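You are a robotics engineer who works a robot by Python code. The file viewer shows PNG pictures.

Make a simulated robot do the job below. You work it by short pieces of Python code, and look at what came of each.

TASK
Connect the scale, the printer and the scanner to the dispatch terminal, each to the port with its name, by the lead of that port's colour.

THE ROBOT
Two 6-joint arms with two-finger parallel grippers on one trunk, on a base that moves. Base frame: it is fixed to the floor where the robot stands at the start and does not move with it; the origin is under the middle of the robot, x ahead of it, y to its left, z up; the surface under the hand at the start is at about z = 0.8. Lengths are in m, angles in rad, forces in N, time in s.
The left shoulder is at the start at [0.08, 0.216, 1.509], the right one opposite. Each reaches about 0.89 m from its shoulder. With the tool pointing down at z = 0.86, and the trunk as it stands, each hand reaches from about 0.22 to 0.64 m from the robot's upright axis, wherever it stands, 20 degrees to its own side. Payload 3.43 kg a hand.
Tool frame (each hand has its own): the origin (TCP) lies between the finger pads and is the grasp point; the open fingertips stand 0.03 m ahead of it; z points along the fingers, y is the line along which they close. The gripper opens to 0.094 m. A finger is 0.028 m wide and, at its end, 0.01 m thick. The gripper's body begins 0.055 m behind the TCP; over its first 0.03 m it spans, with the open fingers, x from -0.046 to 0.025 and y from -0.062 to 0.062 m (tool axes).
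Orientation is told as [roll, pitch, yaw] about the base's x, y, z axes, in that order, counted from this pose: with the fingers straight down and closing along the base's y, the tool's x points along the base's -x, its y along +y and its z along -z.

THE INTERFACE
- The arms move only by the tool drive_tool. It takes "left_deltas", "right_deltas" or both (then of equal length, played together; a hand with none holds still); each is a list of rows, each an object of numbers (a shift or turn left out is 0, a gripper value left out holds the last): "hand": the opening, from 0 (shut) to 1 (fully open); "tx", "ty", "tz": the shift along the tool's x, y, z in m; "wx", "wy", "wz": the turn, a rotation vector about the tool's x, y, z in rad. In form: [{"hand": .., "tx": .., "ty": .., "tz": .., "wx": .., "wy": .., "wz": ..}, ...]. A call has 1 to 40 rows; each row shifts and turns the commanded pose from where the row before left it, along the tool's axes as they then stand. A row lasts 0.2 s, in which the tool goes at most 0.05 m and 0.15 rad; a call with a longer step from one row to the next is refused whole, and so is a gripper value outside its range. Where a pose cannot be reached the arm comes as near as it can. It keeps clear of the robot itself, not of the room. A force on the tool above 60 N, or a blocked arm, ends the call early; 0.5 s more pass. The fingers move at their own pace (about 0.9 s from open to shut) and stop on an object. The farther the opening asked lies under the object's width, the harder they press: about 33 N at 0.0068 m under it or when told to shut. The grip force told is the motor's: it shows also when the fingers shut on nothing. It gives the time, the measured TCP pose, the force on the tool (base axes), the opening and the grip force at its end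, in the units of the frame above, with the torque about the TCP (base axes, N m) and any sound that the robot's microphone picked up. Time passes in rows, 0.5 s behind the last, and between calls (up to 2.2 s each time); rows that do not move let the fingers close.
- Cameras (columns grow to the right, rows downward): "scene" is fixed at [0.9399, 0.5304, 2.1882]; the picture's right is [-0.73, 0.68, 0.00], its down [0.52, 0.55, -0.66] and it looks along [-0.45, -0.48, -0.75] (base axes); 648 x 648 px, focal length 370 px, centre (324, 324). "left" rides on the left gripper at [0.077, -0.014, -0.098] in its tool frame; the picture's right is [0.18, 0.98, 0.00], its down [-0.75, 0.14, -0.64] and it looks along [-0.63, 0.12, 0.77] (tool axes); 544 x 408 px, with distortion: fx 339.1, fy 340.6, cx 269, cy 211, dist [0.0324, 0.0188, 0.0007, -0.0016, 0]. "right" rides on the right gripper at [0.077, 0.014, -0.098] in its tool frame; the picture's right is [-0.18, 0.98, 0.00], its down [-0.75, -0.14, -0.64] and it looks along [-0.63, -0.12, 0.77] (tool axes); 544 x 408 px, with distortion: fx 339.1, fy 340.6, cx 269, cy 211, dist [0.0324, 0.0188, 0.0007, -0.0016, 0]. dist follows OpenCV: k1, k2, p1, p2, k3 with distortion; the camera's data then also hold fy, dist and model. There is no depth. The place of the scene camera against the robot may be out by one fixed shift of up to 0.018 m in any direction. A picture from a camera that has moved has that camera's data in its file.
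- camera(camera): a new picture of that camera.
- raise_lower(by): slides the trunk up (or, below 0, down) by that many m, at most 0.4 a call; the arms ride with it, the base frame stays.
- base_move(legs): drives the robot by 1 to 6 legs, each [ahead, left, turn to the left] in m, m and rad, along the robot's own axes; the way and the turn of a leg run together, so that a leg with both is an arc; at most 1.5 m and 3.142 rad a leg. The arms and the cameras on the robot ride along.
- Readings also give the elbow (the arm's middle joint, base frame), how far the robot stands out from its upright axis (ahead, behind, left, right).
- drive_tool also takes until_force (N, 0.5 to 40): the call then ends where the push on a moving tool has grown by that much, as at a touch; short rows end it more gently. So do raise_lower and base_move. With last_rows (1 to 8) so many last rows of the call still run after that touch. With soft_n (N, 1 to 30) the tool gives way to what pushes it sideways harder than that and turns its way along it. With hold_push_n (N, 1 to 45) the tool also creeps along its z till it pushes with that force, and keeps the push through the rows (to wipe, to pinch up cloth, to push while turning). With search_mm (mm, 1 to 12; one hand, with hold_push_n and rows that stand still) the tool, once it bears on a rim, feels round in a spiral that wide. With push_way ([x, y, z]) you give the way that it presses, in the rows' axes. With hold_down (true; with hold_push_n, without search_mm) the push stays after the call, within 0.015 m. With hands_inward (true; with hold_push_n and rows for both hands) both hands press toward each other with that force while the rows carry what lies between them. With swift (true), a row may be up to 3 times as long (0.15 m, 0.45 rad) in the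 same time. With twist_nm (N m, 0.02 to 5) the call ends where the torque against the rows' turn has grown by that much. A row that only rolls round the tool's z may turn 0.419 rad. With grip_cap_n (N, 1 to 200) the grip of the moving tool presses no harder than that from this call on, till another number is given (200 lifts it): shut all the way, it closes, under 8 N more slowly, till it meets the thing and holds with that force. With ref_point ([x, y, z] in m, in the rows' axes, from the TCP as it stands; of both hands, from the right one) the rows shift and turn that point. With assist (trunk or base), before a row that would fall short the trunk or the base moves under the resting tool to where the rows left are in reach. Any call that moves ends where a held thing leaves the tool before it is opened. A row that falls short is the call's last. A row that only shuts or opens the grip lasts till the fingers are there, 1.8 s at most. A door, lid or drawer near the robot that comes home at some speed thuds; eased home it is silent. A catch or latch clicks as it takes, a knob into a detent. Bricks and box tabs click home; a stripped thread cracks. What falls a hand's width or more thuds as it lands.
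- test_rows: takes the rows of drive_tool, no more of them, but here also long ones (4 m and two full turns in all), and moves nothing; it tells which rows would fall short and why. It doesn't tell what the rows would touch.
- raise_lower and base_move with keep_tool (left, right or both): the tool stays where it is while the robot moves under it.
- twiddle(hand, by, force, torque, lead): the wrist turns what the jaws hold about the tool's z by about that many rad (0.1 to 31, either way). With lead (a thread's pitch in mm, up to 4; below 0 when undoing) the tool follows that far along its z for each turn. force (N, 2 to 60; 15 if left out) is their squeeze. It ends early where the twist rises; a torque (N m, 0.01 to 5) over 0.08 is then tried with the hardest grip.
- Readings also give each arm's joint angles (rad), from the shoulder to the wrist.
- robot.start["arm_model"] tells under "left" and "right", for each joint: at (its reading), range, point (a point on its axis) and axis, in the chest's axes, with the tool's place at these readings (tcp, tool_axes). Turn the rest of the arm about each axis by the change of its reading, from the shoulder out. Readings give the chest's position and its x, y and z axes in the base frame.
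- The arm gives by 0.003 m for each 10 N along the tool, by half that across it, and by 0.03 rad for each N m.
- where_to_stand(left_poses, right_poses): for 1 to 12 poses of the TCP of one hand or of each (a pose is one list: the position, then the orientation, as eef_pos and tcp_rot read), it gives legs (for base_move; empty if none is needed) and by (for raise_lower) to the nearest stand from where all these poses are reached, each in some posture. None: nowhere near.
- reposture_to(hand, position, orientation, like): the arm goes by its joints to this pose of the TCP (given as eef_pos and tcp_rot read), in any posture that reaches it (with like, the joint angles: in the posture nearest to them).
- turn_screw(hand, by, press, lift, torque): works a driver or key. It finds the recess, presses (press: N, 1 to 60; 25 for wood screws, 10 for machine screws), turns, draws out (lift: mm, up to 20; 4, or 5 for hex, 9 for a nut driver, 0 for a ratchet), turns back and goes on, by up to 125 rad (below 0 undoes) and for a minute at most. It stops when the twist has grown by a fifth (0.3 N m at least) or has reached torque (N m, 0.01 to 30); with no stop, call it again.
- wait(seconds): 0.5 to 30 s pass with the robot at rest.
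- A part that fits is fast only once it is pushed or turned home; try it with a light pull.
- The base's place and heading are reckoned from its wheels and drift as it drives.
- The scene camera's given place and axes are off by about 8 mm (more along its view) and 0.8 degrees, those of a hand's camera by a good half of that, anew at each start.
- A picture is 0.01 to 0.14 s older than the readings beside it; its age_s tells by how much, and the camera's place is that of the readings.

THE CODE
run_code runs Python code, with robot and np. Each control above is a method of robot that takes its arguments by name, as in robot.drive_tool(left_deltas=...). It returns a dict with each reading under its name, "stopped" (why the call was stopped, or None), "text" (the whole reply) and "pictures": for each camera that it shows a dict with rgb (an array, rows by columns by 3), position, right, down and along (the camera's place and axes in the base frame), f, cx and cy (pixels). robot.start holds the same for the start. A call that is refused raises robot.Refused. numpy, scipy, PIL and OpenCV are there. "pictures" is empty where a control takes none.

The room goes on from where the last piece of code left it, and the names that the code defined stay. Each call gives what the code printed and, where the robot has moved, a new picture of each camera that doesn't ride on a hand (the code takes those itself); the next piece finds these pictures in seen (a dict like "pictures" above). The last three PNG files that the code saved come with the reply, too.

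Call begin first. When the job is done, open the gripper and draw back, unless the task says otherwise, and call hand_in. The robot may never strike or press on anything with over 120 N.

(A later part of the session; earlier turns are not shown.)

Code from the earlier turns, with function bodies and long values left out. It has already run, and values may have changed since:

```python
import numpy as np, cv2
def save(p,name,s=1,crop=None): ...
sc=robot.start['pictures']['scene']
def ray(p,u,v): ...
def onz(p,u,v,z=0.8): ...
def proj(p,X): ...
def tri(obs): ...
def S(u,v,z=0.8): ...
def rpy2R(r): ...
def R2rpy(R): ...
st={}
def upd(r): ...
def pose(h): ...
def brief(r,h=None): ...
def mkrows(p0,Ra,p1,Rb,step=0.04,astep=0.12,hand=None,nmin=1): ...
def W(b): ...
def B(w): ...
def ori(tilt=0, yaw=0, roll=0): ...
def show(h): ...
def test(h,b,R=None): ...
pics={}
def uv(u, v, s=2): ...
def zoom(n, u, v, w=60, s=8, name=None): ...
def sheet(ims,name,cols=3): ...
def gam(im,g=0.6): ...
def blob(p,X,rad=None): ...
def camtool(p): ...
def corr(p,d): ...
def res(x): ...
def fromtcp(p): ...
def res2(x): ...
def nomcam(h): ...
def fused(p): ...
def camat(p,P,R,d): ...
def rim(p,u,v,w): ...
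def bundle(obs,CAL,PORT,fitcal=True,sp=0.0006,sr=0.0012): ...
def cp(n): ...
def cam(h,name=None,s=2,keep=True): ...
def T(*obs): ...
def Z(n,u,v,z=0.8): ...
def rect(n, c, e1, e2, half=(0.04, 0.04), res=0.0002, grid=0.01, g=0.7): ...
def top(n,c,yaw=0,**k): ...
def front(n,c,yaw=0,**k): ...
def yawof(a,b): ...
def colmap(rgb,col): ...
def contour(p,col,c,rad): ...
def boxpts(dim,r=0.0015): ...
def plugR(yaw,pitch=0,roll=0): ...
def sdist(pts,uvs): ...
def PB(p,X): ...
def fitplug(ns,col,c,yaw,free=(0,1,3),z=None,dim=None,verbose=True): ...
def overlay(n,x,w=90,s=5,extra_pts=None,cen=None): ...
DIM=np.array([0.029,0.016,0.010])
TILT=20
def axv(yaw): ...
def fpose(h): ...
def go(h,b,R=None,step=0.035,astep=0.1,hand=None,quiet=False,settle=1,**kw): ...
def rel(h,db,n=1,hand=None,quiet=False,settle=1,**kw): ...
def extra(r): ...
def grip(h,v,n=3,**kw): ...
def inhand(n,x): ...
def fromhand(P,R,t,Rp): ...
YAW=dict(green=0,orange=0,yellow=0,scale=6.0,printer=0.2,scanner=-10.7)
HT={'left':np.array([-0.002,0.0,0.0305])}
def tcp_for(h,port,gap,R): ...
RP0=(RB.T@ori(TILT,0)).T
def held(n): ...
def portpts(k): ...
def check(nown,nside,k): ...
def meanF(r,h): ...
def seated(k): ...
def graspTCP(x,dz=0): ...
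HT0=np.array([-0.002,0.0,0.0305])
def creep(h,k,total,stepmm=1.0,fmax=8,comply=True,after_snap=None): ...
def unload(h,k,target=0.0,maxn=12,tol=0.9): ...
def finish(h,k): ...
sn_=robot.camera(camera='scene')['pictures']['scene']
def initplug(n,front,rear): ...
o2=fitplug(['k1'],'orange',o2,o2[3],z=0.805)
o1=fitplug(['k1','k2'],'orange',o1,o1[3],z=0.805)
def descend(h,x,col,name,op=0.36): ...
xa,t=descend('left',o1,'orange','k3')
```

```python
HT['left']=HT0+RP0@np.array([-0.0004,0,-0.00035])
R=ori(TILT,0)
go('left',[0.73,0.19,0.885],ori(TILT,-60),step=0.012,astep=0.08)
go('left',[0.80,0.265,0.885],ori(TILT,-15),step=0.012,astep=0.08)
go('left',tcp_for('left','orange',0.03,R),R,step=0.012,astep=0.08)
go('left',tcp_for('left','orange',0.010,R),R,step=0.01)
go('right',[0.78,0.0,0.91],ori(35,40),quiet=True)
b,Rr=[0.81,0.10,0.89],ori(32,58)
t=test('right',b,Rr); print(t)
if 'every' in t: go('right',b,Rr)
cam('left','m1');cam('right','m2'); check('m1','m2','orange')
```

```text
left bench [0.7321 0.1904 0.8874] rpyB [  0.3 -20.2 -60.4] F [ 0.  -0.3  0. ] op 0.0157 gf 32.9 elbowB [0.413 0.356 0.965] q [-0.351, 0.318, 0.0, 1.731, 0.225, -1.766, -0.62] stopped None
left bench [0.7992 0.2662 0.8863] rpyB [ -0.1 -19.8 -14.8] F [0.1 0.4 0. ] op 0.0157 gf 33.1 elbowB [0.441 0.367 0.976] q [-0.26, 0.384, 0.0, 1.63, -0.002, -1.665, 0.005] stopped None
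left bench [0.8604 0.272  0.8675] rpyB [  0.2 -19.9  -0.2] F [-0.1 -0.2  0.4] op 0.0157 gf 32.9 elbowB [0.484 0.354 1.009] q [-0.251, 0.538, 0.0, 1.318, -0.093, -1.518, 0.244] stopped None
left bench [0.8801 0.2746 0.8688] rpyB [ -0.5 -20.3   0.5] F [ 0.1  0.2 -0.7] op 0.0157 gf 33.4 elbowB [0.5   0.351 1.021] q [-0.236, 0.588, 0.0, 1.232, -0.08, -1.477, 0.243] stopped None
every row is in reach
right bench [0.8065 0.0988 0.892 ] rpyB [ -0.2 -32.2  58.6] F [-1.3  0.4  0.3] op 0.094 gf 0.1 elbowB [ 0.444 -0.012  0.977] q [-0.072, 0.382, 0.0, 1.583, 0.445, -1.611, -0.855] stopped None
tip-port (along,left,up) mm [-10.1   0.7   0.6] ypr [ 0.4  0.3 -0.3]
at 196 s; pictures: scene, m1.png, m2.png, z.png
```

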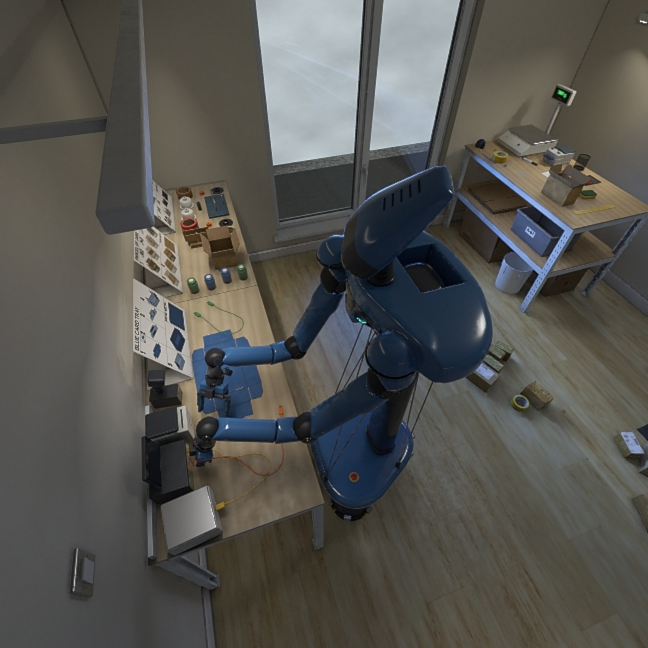

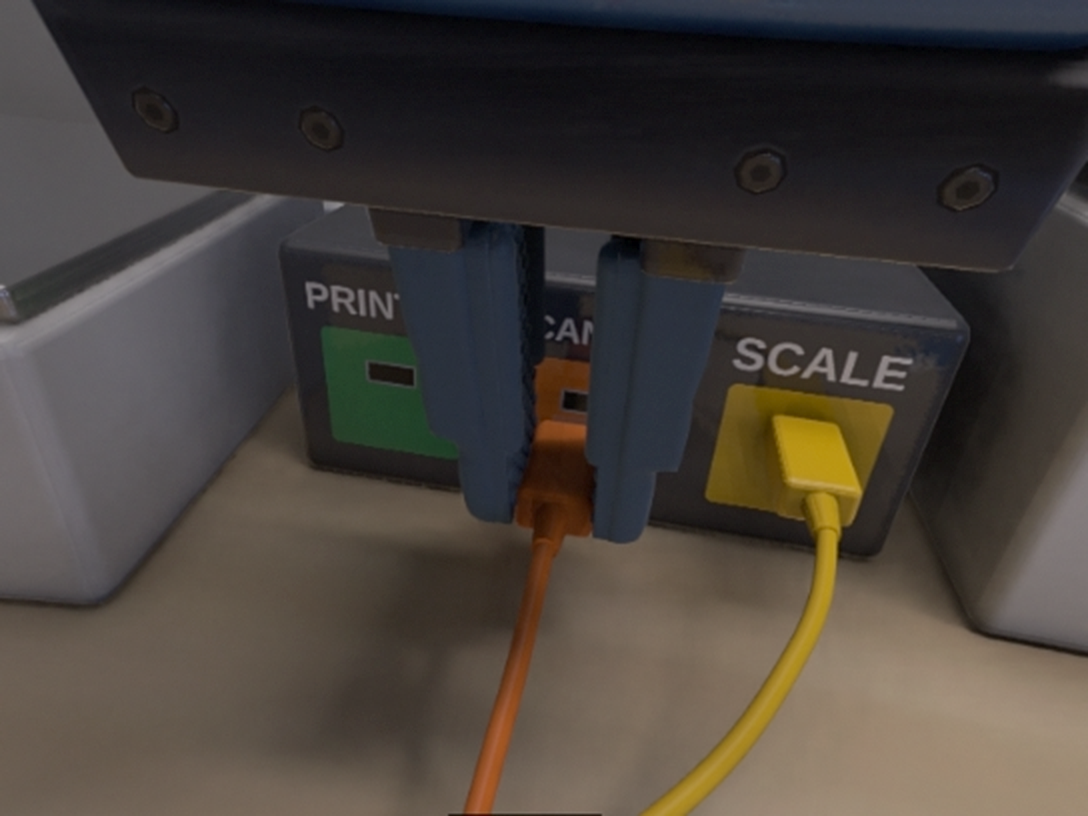

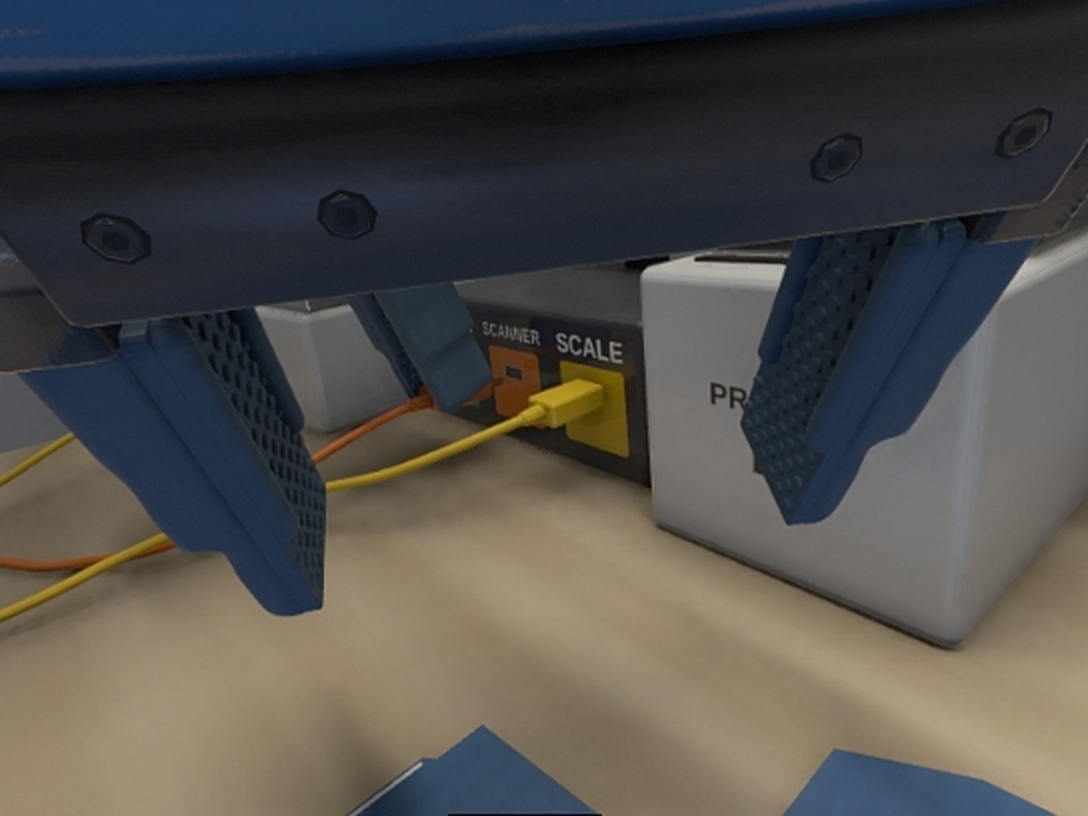

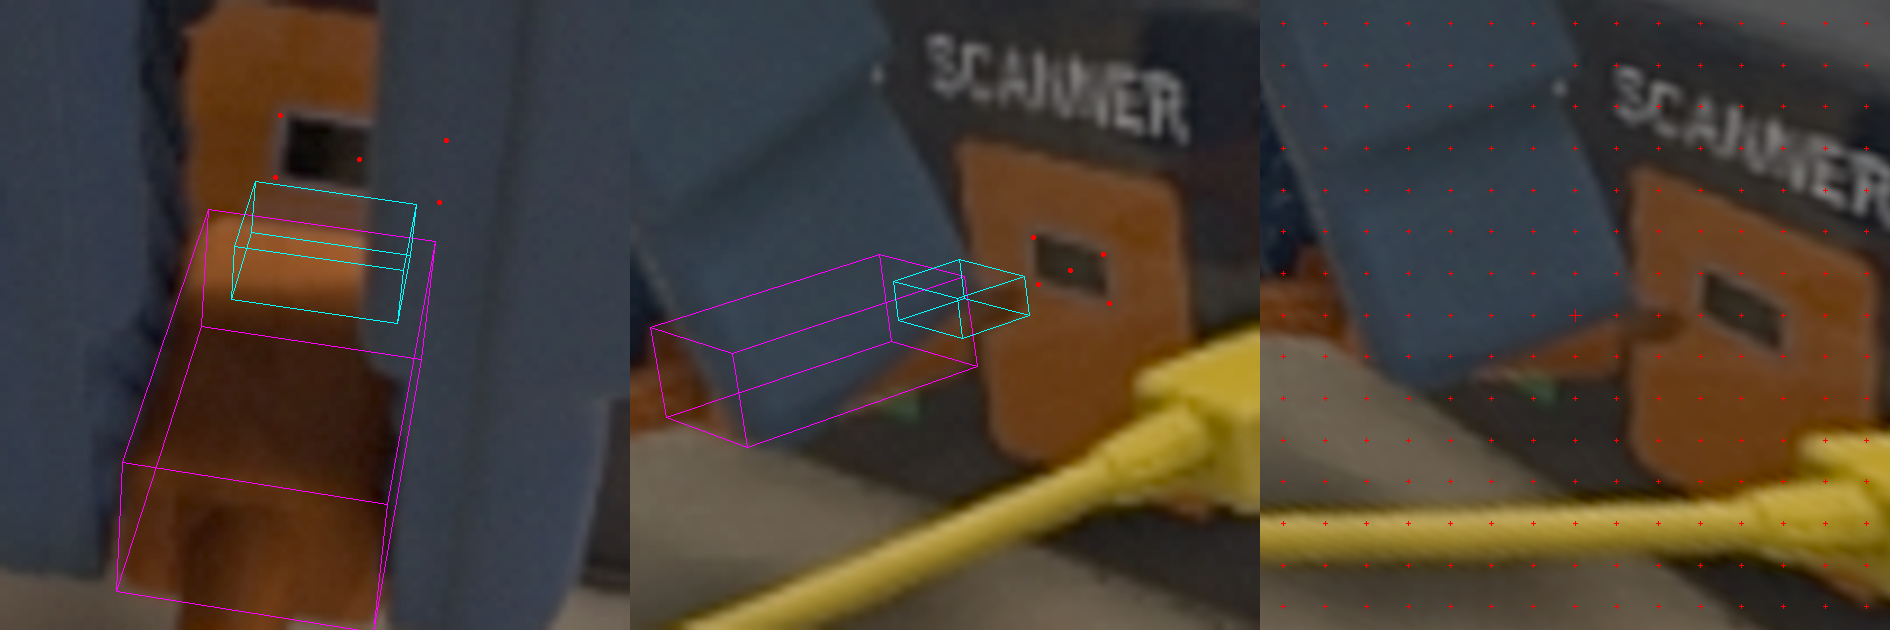

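```python
rel('left',[0.007,-0.001,-0.0003],n=3)
creep('left','orange',14,1.0,6)
cam('left','m3',keep=False);cam('right','m4',keep=False); check('m3','m4','orange')
```

```text
left bench [0.8864 0.2741 0.868 ] rpyB [ -0.5 -20.3   0.4] F [ 0.2 -0.5  0.2] op 0.0157 gf 33.2 elbowB [0.51  0.356 1.024] q [-0.236, 0.607, 0.0, 1.194, -0.08, -1.457, 0.246] stopped None
1.0 tip [-2.9 -0.  -0.1] F [-0.1  0.  -0. ] op 0.0157 None []
2.0 tip [-1.3 -0.3 -0.3] F [-0.2 -0.2 -0.4] op 0.0157 None []
3.0 tip [-1.3 -0.3 -0.2] F [-0.4 -0.1 -0.5] op 0.0157 None []
4.0 tip [ 0.2 -0.4  0.5] F [-0.7  0.3  0.9] op 0.0157 None []
5.0 tip [ 1.3 -0.7  0.4] F [-1.2  0.4  0.7] op 0.0157 None []
6.0 tip [ 0.3 -0.8  1.2] F [-2.4 -0.8  2.3] op 0.0157 None []
7.0 tip [ 0.7 -0.5  0.7] F [-2.8 -1.1  1.3] op 0.0157 None []
8.0 tip [ 1.8 -0.6  0.4] F [-3.5 -0.8  1.4] op 0.0157 None []
9.0 tip [2.4 0.  0.9] F [-5.1 -0.8  1.2] op 0.0157 None []
10.0 tip [ 2.8  0.  -0. ] F [-5.7 -0.3  1.7] op 0.0157 None []
11.0 tip [3.  0.1 1.2] F [-7.6  0.1  2.6] op 0.0157 None []
tip-port (along,left,up) mm [3.  0.1 1.2] ypr [ 0.3 -0.2 -0.3]
at 206 s; pictures: scene, z.png
```

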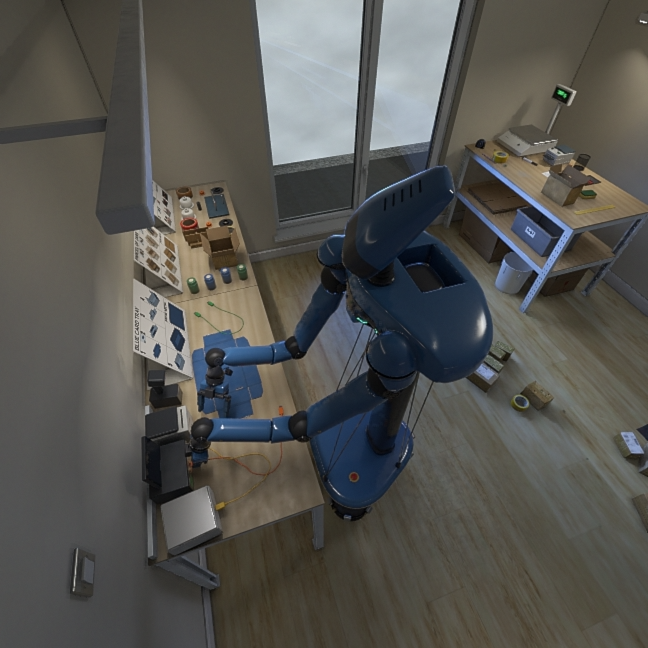

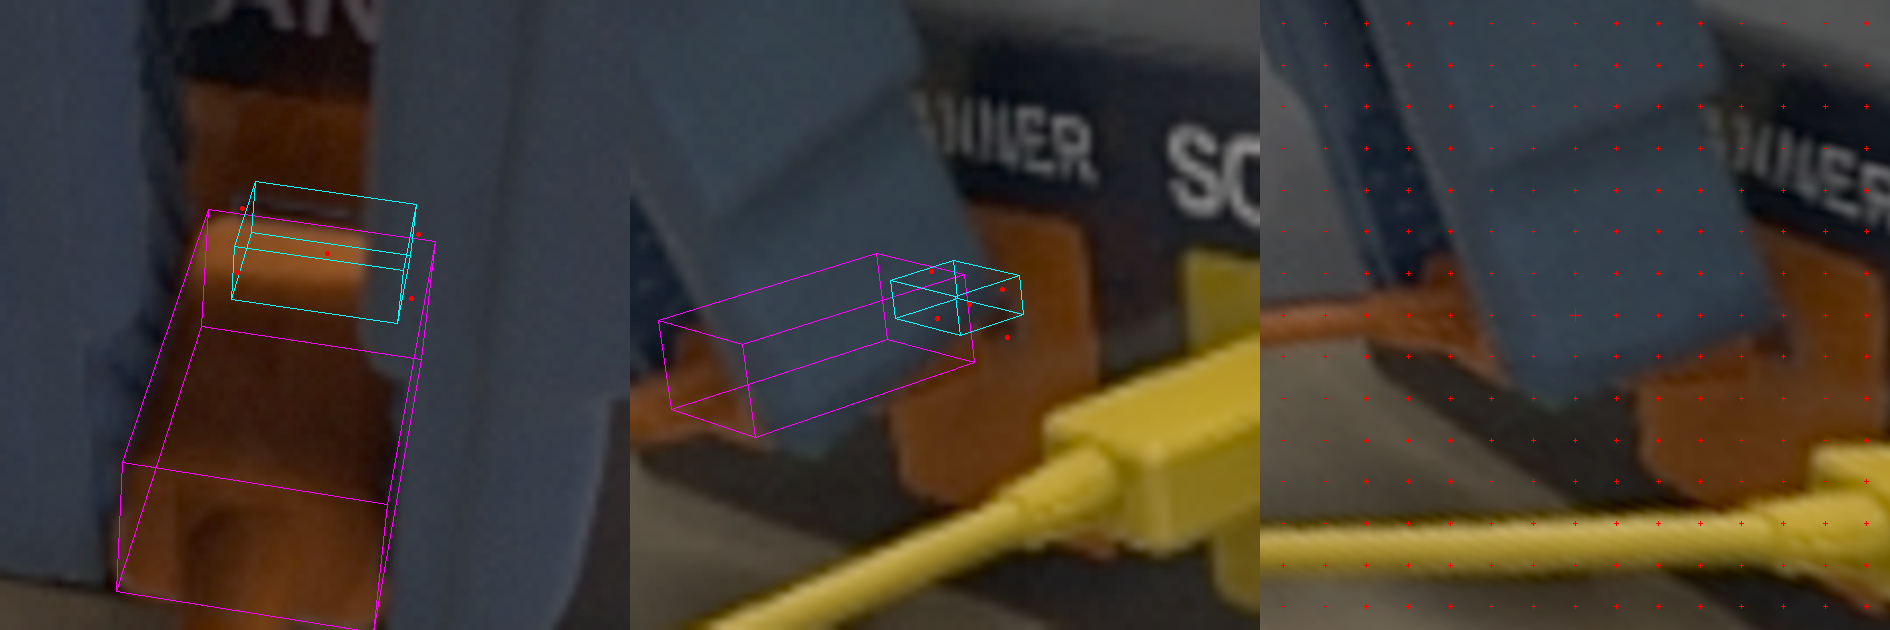

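```python
sn=creep('left','orange',20,1.0,13.5); print(sn)
if sn:
    finish('left','orange')
    cam('left','m5');cam('right','m6',keep=False)
    sheet([overlay('m5',seated('orange'),w=80,s=7),overlay('m6',seated('orange'),w=70,s=8),gam(zoom('m6',510,385,70,8))],'z.png')
```

```text
1.0 tip [3.2 0.  1.2] F [-8.8  0.2  2.2] op 0.0157 None []
2.0 tip [ 3.8 -0.2  0.7] F [-10.5  -0.1   2.4] op 0.0157 None []
3.0 tip [ 4.1 -0.1  0.8] F [-11.5  -0.4   2.8] op 0.0157 None []
4.0 tip [6.6 0.8 0.9] F [-8.8  0.3  0.3] op 0.0157 None []
5.0 tip [7.6 0.7 0.6] F [-9.1 -0.9  0.6] op 0.0157 None ['heard: snap']
6.0 tip [ 7.9 -0.3  1. ] F [-9.2 -1.1  0.8] op 0.0157 None []
7.0 tip [ 8.4 -0.3  1. ] F [-9.2 -0.7  0.7] op 0.0157 None []
8.0 tip [ 8.3 -0.5  1.1] F [-11.9  -0.8   0.5] op 0.0157 None []
9.0 tip [8.  0.  0.4] F [-13.8  -0.    1.1] op 0.0157 None []
True
tip [8.  0.  0.4] F [-13.9   0.2   1. ]
tip [8.  0.2 0.4] F [-12.1  -0.4   0.5]
tip [8.2 0.1 0.6] F [-7.3  0.2 -1.5]
tip [8.9 0.3 0.9] F [-3.2  0.6 -2.2]
tip [8.9 0.3 1.4] F [ 1.1 -0.4 -1.5]
tip [8.9 0.3 1.4] F [ 1.6 -0.8 -1.3]
tip [8.9 0.3 1.4] F [ 2.1 -0.8 -1. ]
tip [8.6 0.  0.9] F [ 2.8  0.6 -0.9]
tip [8.5 0.  0.9] F [ 2.3  1.  -1.1]
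tip [9.  0.3 0.5] F [ 1.8 -0.5  0.9]
tip [9.  0.2 0.6] F [3.1 0.6 1.5]
tip [8.9 0.4 0.5] F [ 3.1 -0.2  0.2]
neutral
tip [9.  0.4 0.6] F [ 2.9 -0.8  0.4]
tip [8.9 0.8 0.8] F [-2.1  0.1 -0.2]
tip [8.8 0.9 0.7] F [-1.4  0.3 -1.6]
tip [8.9 0.9 0.7] F [-1.5  0.4 -2. ]
tip [8.7 0.7 1. ] F [1.8 1.4 0.1]
tip [8.5 0.2 0.7] F [-0.3  0.8 -1.1]
tip [8.4 0.2 0.7] F [-1.2  0.4  0.2]
left bench [0.8992 0.2746 0.8686] rpyB [ -0.5 -20.1   0.3] F [-0.1 -0.4  0.1] op 0.0308 gf 0.0 elbowB [0.519 0.353 1.031] q [-0.229, 0.653, 0.0, 1.119, -0.077, -1.429, 0.241] stopped None
  >> left_mean force: [-0.08, 0.33, 0.1]
  >> right_mean force: [0.21, 0.03, 0.05]
left bench [0.8884 0.2743 0.905 ] rpyB [ -0.5 -20.2   0.3] F [-0.3 -0.6 -0.2] op 0.0308 gf 0.1 elbowB [0.515 0.349 1.03 ] q [-0.234, 0.634, 0.0, 1.264, -0.079, -1.555, 0.234] stopped None
left bench [0.8482 0.2747 0.9131] rpyB [ -0.3 -20.2   0.3] F [-0.5  0.4  0.3] op 0.0308 gf 0.1 elbowB [0.485 0.352 1.005] q [-0.253, 0.529, 0.0, 1.478, -0.086, -1.665, 0.244] stopped None
at 239 s; pictures: scene, m5.png, z.png
```

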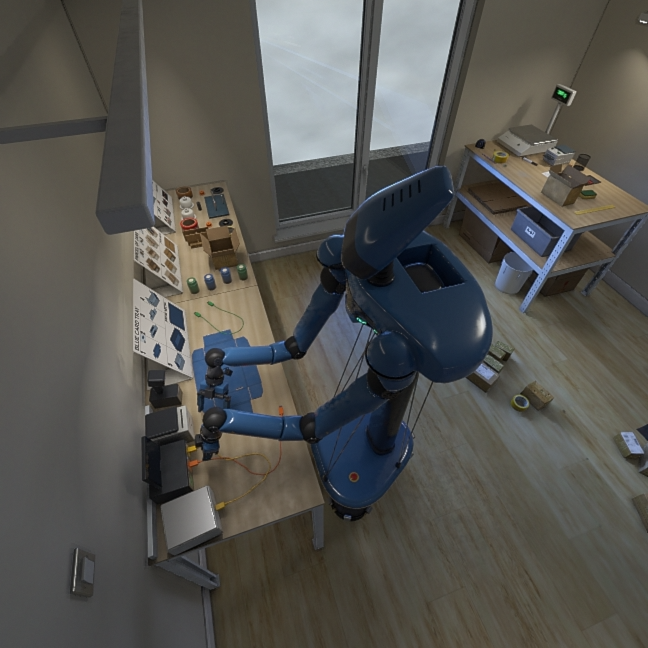

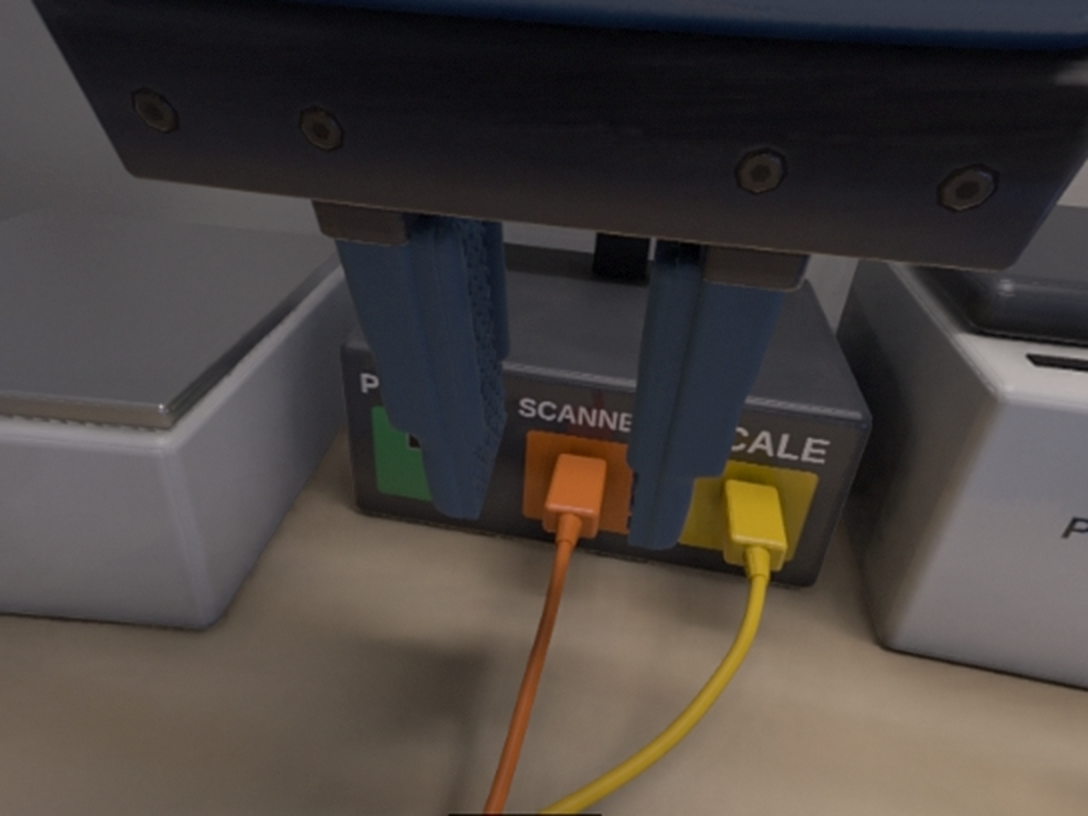

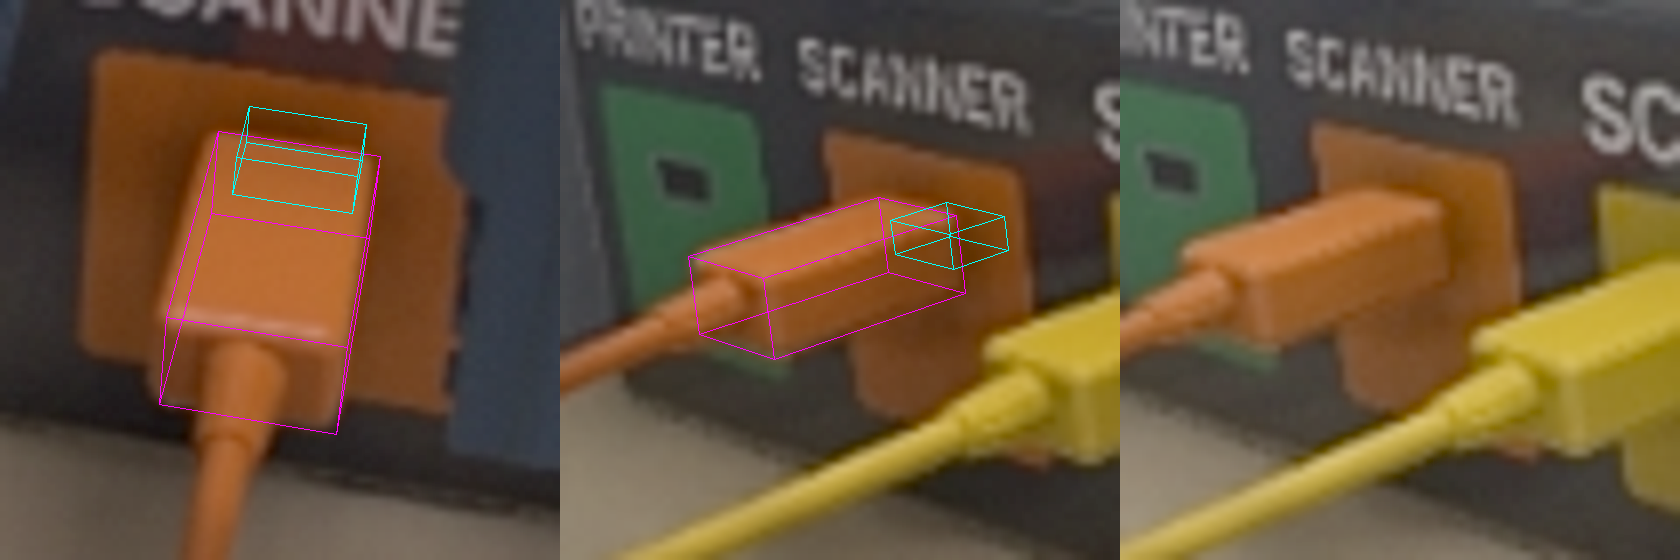

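```python
go('right',[0.76,0.0,0.92],ori(30,35),quiet=True)
go('right',[0.74,-0.20,0.92],ori(28,0))
go('left',[0.74,0.42,0.93],ori(25,-20))
Rs=ori(TILT,YAW['scanner']); HT['right']=HT0.copy()
bs=tcp_for('left','scanner',-0.022,Rs); print(bs)
print('left scanner',test('left',bs,Rs))
print('right scanner',test('right',bs,Rs))
print('left o2',test('left',graspTCP(o2),ori(TILT,o2[3])))
print('right o2',test('right',graspTCP(o2),ori(TILT,o2[3])))
sn_=robot.camera(camera='scene')['pictures']['scene']; save(sn_,'sc.png',4,(130,350,330,550))
```

```text
right bench [ 0.7411 -0.202   0.9202] rpyB [  0.3 -28.    0.2] F [0.6 0.8 0.3] op 0.094 gf 0.1 elbowB [ 0.387 -0.08   0.957] q [0.442, 0.255, 0.0, 1.901, 0.213, -1.709, -0.375] stopped None
left bench [0.7372 0.4217 0.9313] rpyB [ -0.1 -25.  -20.3] F [ 0.3 -1.2  0. ] op 0.0308 gf 0.1 elbowB [0.384 0.421 0.953] q [0.122, 0.199, 0.0, 2.03, 0.199, -1.829, -0.379] stopped None
[ 0.9238 -0.0346  0.8678]
left scanner left hand would fall short: row 11, 12, 13 (row 11: the arm is stretched; short by 0.016 m and 0.0 rad; no clear posture reaches the last pose from here; it does with the base 0.071 m ahead and -0.071 to the left and the trunk moved by -0.15; with assist the robot looks for a place from which the rows are in reach)
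right scanner every row is in reach
left o2 every row is in reach
right o2 right hand would fall short: row 11, 12, 13, 14, 15 (row 11: joint 5 at its end (1 is at the shoulder); short by 0.009 m and 0.035 rad; the last pose is in reach with the trunk moved by 0.1 m; with assist the robot looks for a place from which the rows are in reach)
at 244 s; pictures: scene, sc.png
```

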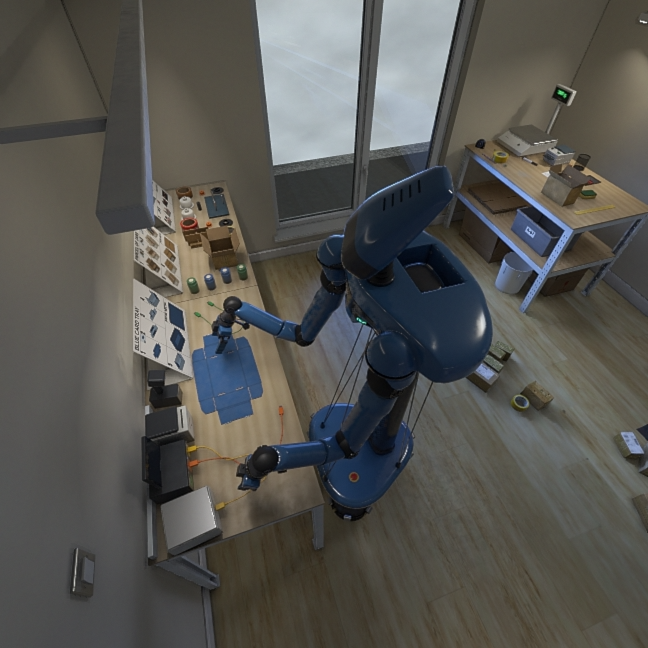

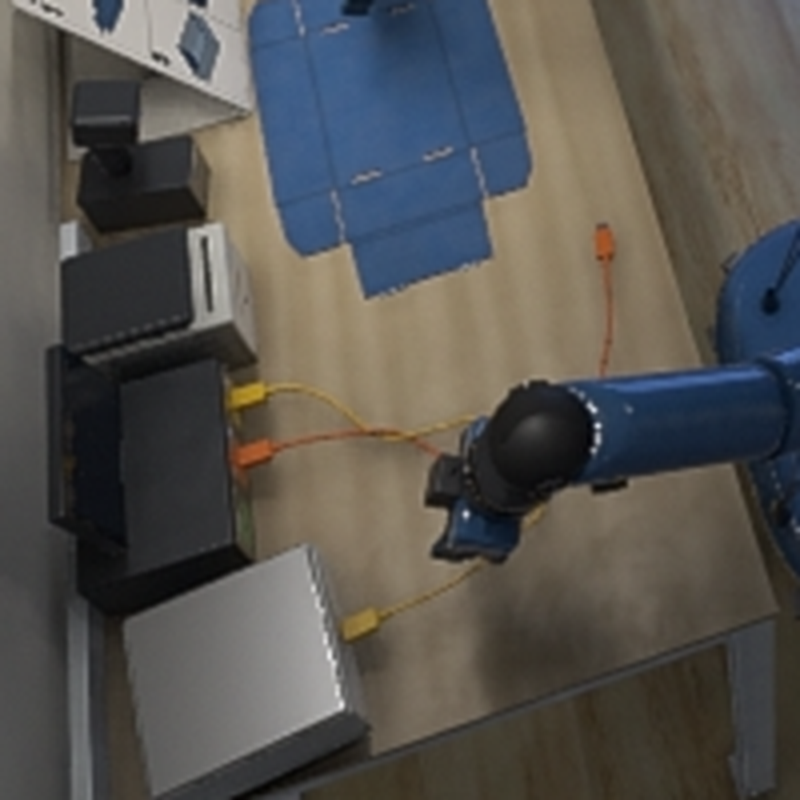

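```python
go('left',[0.72,0.53,0.90],ori(30,0))
r=upd(robot.raise_lower(by=0.14,keep_tool='both')); extra(r); print(B(st['chest position']))
for b,R in [([0.64,0.05,0.90],ori(20,-50)),(graspTCP(o2,0.045),ori(TILT,o2[3]))]:
    t=test('right',b,R); print(t)
    if 'every' not in t: break
    go('right',b,R,hand=0.42)
cam('right','n1')
sn_=robot.camera(camera='scene')['pictures']['scene']; save(sn_,'sc.png',4,(130,350,330,550))
```

```text
left bench [0.7225 0.5292 0.9006] rpyB [ -0.1 -30.2   0.5] F [ 0.   1.1 -0.5] op 0.0308 gf 0.0 elbowB [0.343 0.434 0.944] q [0.349, 0.103, 0.0, 2.018, 0.168, -1.616, -0.283] stopped None
[0.1938 0.1937 1.4395]
every row is in reach
right bench [0.6421 0.0493 0.8988] rpyB [ -0.3 -20.3 -50. ] F [-0.6 -0.6  0.5] op 0.0391 gf 0.0 elbowB [ 0.301 -0.011  1.075] q [-0.384, -0.023, 0.0, 1.758, -0.339, -1.625, 1.216] stopped None
every row is in reach
right bench [0.5613 0.1677 0.8805] rpyB [  0.1 -20.3 -98.9] F [ 0.6 -0.8 -0.6] op 0.0391 gf 0.0 elbowB [0.331 0.028 1.083] q [-0.724, 0.112, 0.0, 1.541, -0.241, -1.918, 2.391] stopped None
at 253 s; pictures: scene, n1.png, sc.png
```

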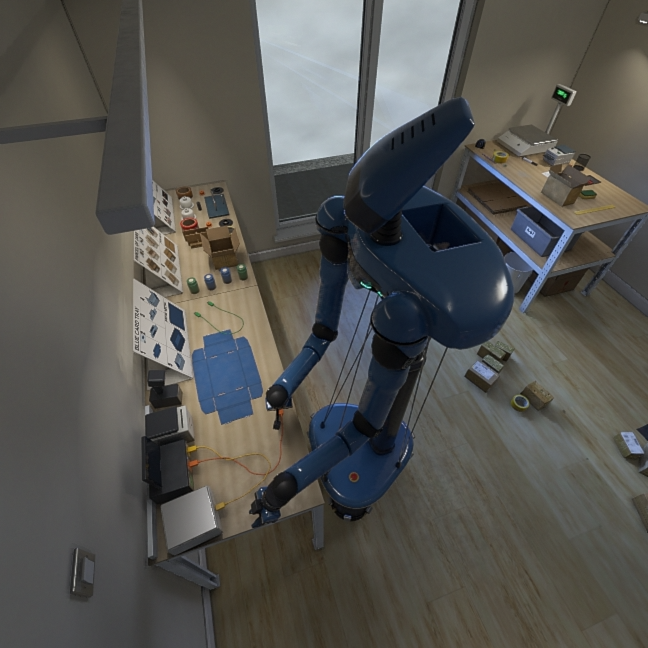

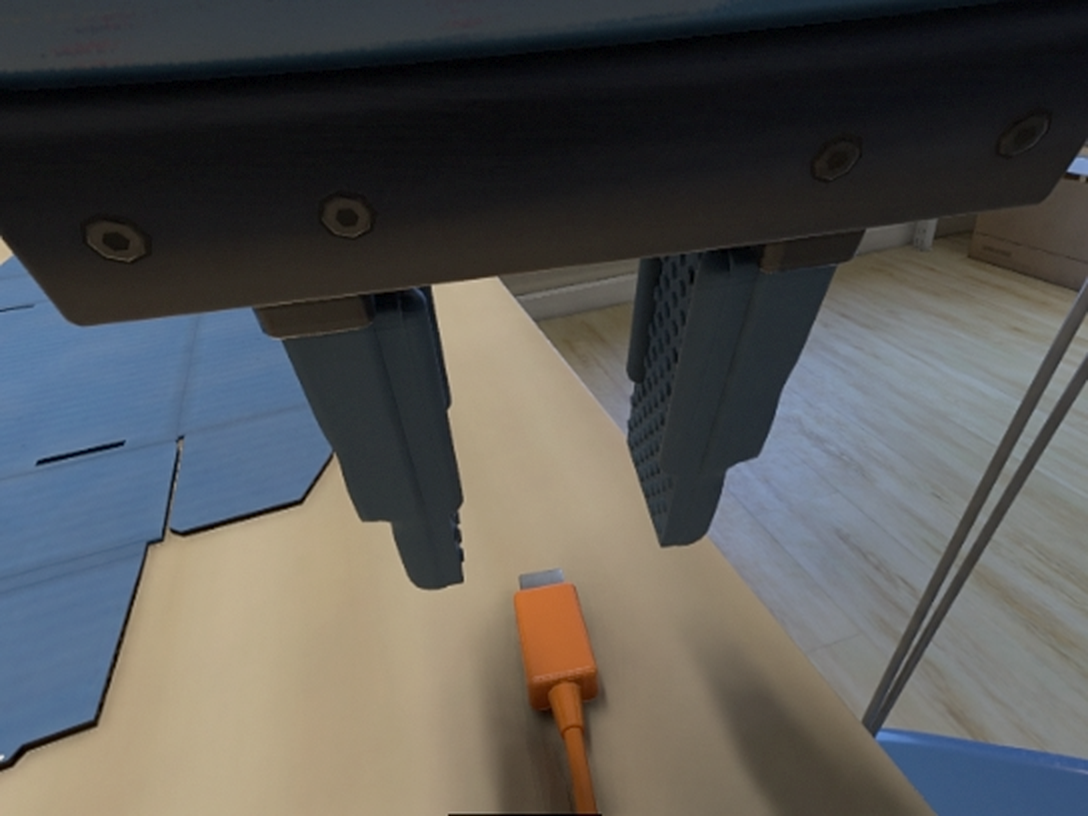

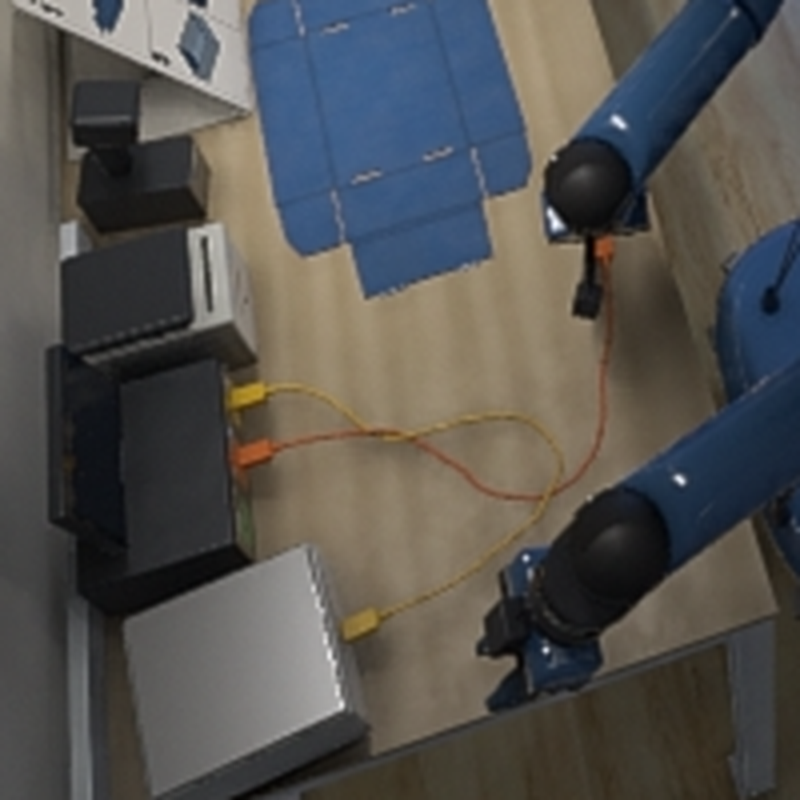

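```python
o2=fitplug(['n1'],'orange',o2,o2[3],z=0.805)
xa,t=descend('right',o2,'orange','n2')
grip('right',0.0)
pics['n2b']=cam('right')
rel('right',[0.003,0.0,0.035],n=4)
cam('right','n3')
sheet([overlay('n2',xa),overlay('n2b',held('n2b')),overlay('n3',held('n3'))],'z.png')
```

```text
plug [  0.5611   0.1539   0.805  -98.291    0.       0.       0.029    0.016
   0.01  ] rms 0.39 [148]
plug [  0.5604   0.155    0.805  -98.3405   0.       0.       0.029    0.016
   0.01  ] rms 0.37 [153]
corr [-0.0011  0.0003 -0.0051]
right bench [0.563  0.1686 0.8327] rpyB [ -0.1 -19.8 -98.3] F [-0.3  0.3  0. ] op 0.0341 gf 0.5 elbowB [0.334 0.034 1.084] q [-0.721, 0.129, 0.0, 1.374, -0.229, -1.765, 2.417] stopped stopped in row 8 (right hand): the force on the tool changed by as much as was asked; the commanded pose now lies on the row's line, as far along as the tool got
  >> stopped in row 8 (right hand): the force on the tool changed by as much as was asked; the commanded pose now lies on the row's line, as far along as the tool got
plug [  0.5603   0.1546   0.805  -98.1949   0.       0.       0.029    0.016
   0.01  ] rms 0.41 [152]
in tool [-0.0035  0.0001  0.0323]
right bench [0.5633 0.1683 0.8347] rpyB [ -0.1 -19.8 -97.9] F [ 0.7 -0.1  0.6] op 0.016 gf 33.1 elbowB [0.333 0.029 1.083] q [-0.723, 0.124, 0.0, 1.384, -0.23, -1.768, 2.409] stopped None
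  >> left_mean force: [-0.13, -0.03, 0.28]
  >> right_mean force: [-0.17, -0.04, 0.38]
right bench [0.5651 0.1658 0.8692] rpyB [  0.1 -19.8 -97.9] F [-0.6  0.6 -0.3] op 0.016 gf 32.9 elbowB [0.329 0.027 1.085] q [-0.717, 0.115, 0.0, 1.504, -0.237, -1.873, 2.375] stopped None
at 260 s; pictures: scene, n3.png, z.png
```

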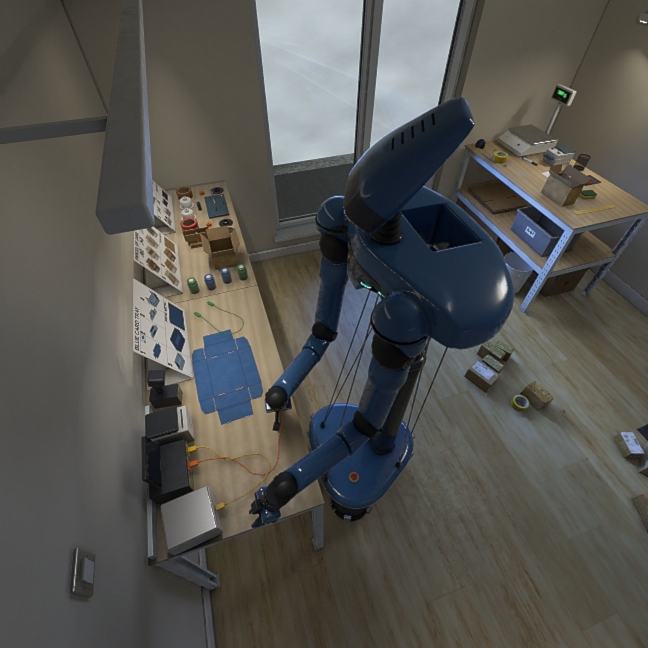

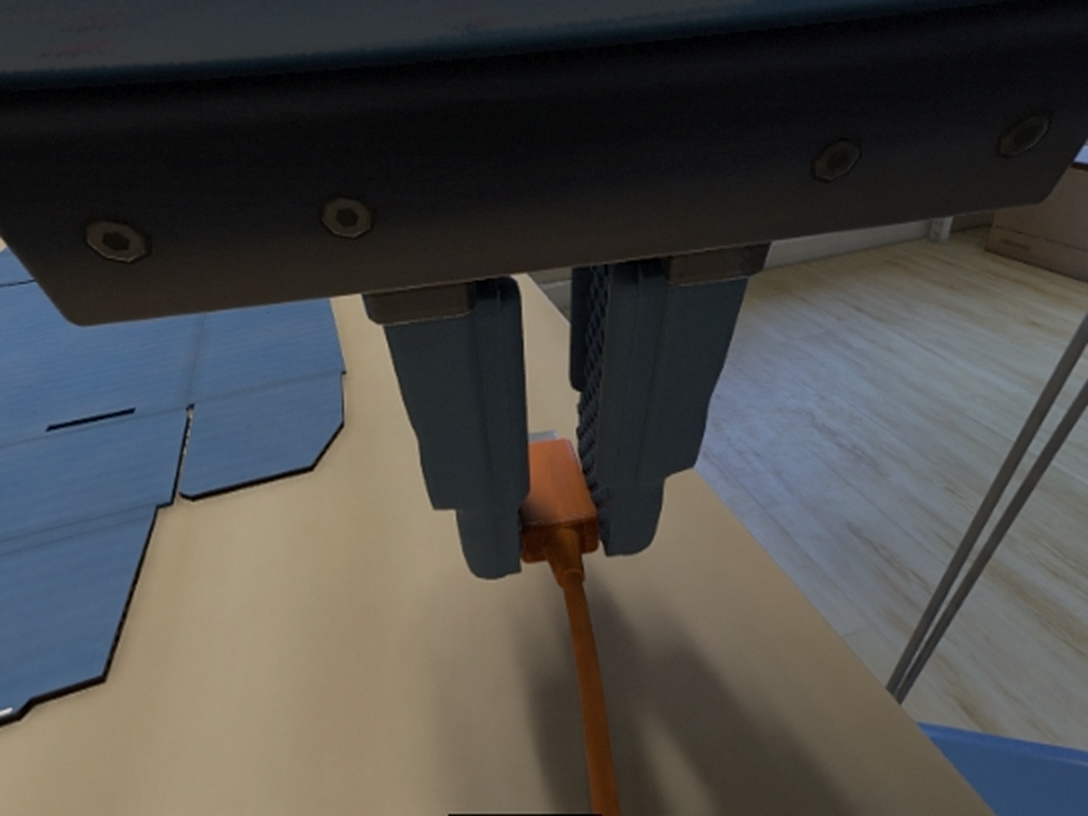

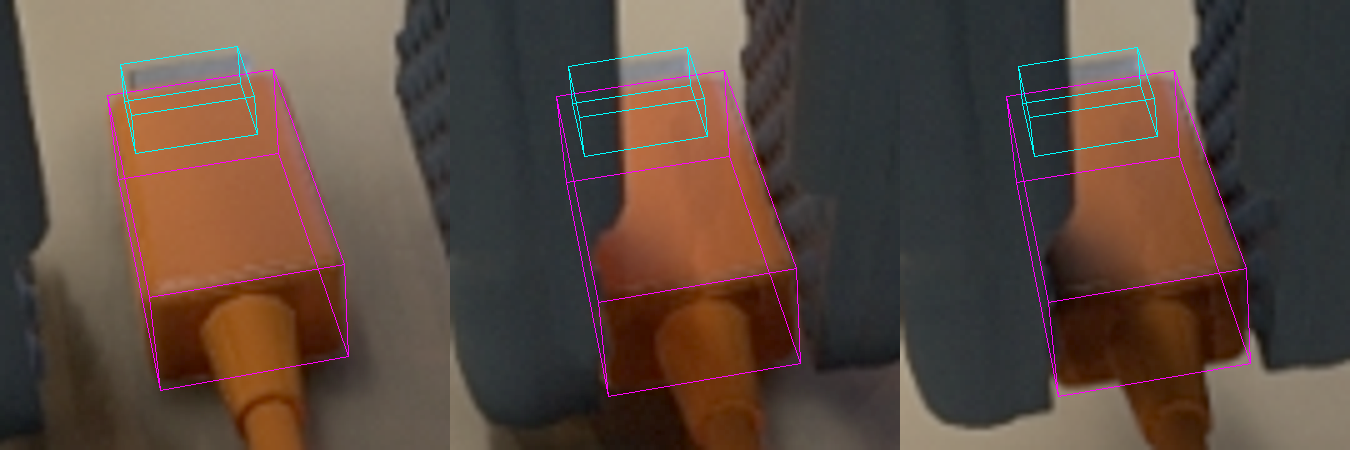

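```python
HT['right']=np.array([-0.0035,0,0.0316])
r=go('right',[0.68,0.085,0.872],ori(TILT,-70),step=0.012,astep=0.06,until_force=3)
if not r['stopped']:
    r=go('right',[0.77,0.02,0.872],ori(TILT,-45),step=0.012,astep=0.06,until_force=3)
if not r['stopped']:
    r=upd(robot.raise_lower(by=-0.14,keep_tool='both')); extra(r); print(B(st['chest position']))
cam('right','n4')
sn_=robot.camera(camera='scene')['pictures']['scene']; save(sn_,'sc.png',4,(130,350,330,550))
```

```text
right bench [0.6797 0.0852 0.8723] rpyB [ -0.5 -19.7 -70.2] F [ 0.4  0.3 -1.3] op 0.0159 gf 33.3 elbowB [0.368 0.019 1.087] q [-0.433, 0.187, 0.0, 1.421, -0.344, -1.639, 1.632] stopped None
right bench [0.7695 0.0199 0.8712] rpyB [  0.7 -20.3 -45.3] F [ 0.4 -0.7  0.1] op 0.0159 gf 33.1 elbowB [0.41  0.005 1.101] q [-0.211, 0.286, 0.0, 1.281, -0.295, -1.368, 1.023] stopped None
[0.1949 0.1922 1.2991]
at 273 s; pictures: scene, n4.png, sc.png
```

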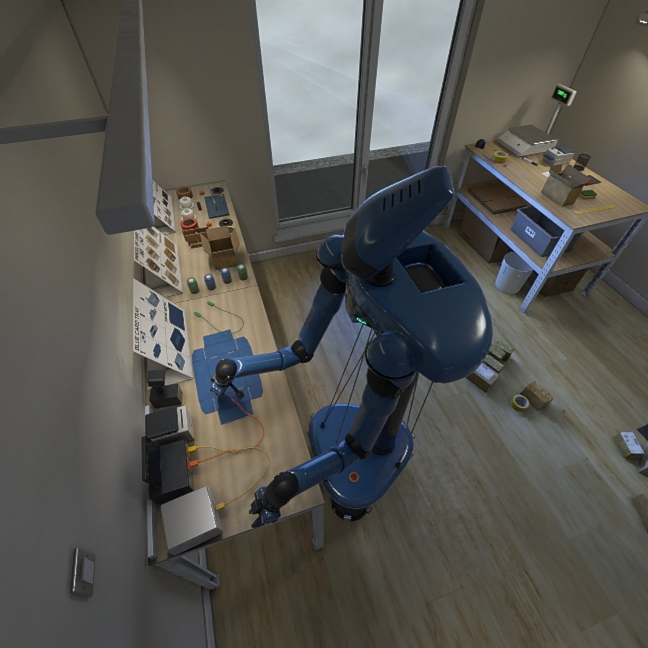

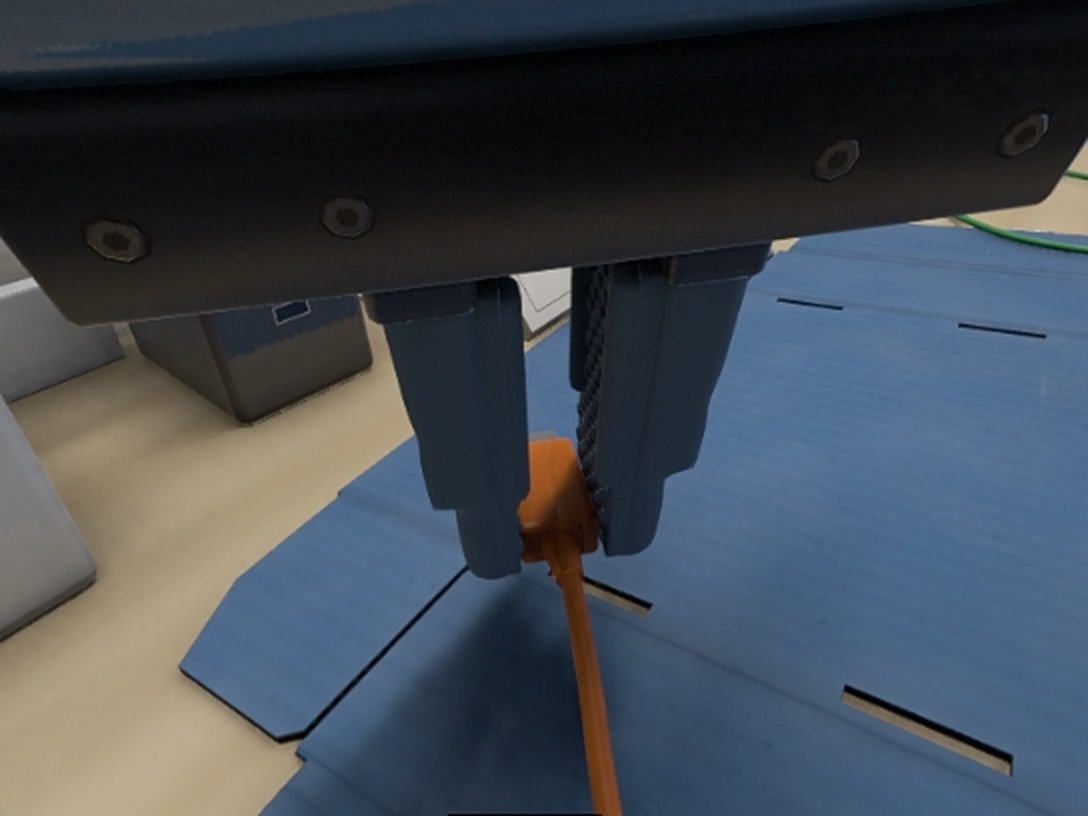

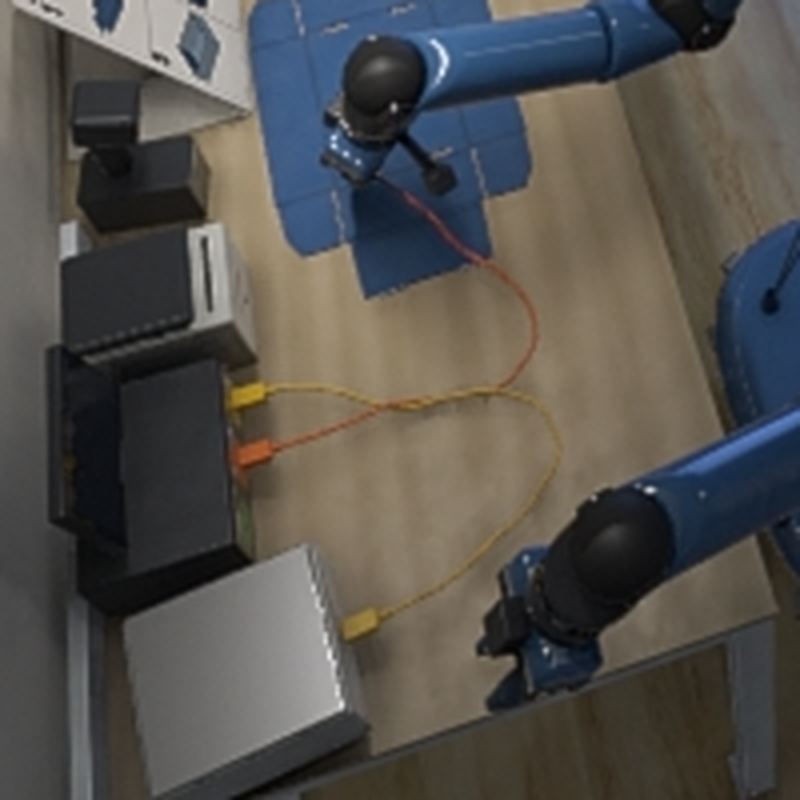

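```python
print('board corner',Z('d8',884,580),Z('b1',540,668))
o,d=ray(cp('b1'),*uv(372,368)); o2_,d2=ray(sc,130+135/4,350+140/4)
A=np.zeros((3,3));bb=np.zeros(3)
for oo,dd in((o,d),(o2_,d2)): M=np.eye(3)-np.outer(dd,dd);A+=M;bb+=M@oo
print('scanner head lower front',B(np.linalg.solve(A,bb)))
Rs=ori(TILT,YAW['scanner'])
r=go('right',tcp_for('right','scanner',0.05,Rs),Rs,step=0.01,astep=0.06,until_force=3)
if not r['stopped']:
    cam('right','p0',keep=False)
    r=go('right',tcp_for('right','scanner',0.011,Rs),Rs,step=0.008,until_force=3)
for b,Rr in [([0.74,0.30,0.92],ori(30,-35)),([0.80,0.14,0.90],ori(30,-58))]:
    t=test('left',b,Rr); print(t)
    if 'every' in t: go('left',b,Rr,hand=1.0)
cam('right','p1');cam('left','p2'); check('p1','p2','scanner')
```

```text
board corner [ 0.8892 -0.123   0.8   ] [ 0.8882 -0.1215  0.8   ]
scanner head lower front [ 0.988  -0.0558  0.9298]
right bench [ 0.8512 -0.0216  0.8678] rpyB [  0.2 -19.7 -10.8] F [ 0.8 -1.  -0.2] op 0.0159 gf 32.8 elbowB [ 0.471 -0.019  0.995] q [-0.035, 0.471, 0.0, 1.429, -0.072, -1.566, 0.202] stopped None
right bench [ 0.8869 -0.027   0.8679] rpyB [ -0.2 -20.  -10.8] F [-0.4 -0.5 -0.7] op 0.0159 gf 33.2 elbowB [ 0.502 -0.019  1.015] q [-0.024, 0.578, 0.0, 1.248, -0.07, -1.484, 0.199] stopped None
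every row is in reach
left bench [0.739  0.3002 0.9172] rpyB [ -0.1 -29.7 -34.7] F [ 1.3 -0.4  0.1] op 0.0941 gf 0.0 elbowB [0.374 0.393 0.949] q [-0.126, 0.173, 0.0, 1.995, 0.23, -1.695, -0.389] stopped None
every row is in reach
left bench [0.8023 0.1421 0.9043] rpyB [  0.3 -30.1 -58.4] F [-0.2  0.   0.1] op 0.0941 gf 0.0 elbowB [0.457 0.339 0.993] q [-0.358, 0.469, 0.0, 1.499, 0.304, -1.538, -0.595] stopped None
tip-port (along,left,up) mm [-13.    0.9  -0.3] ypr [-10.8   0.   -0.1]
at 283 s; pictures: scene, p1.png, p2.png, z.png
```

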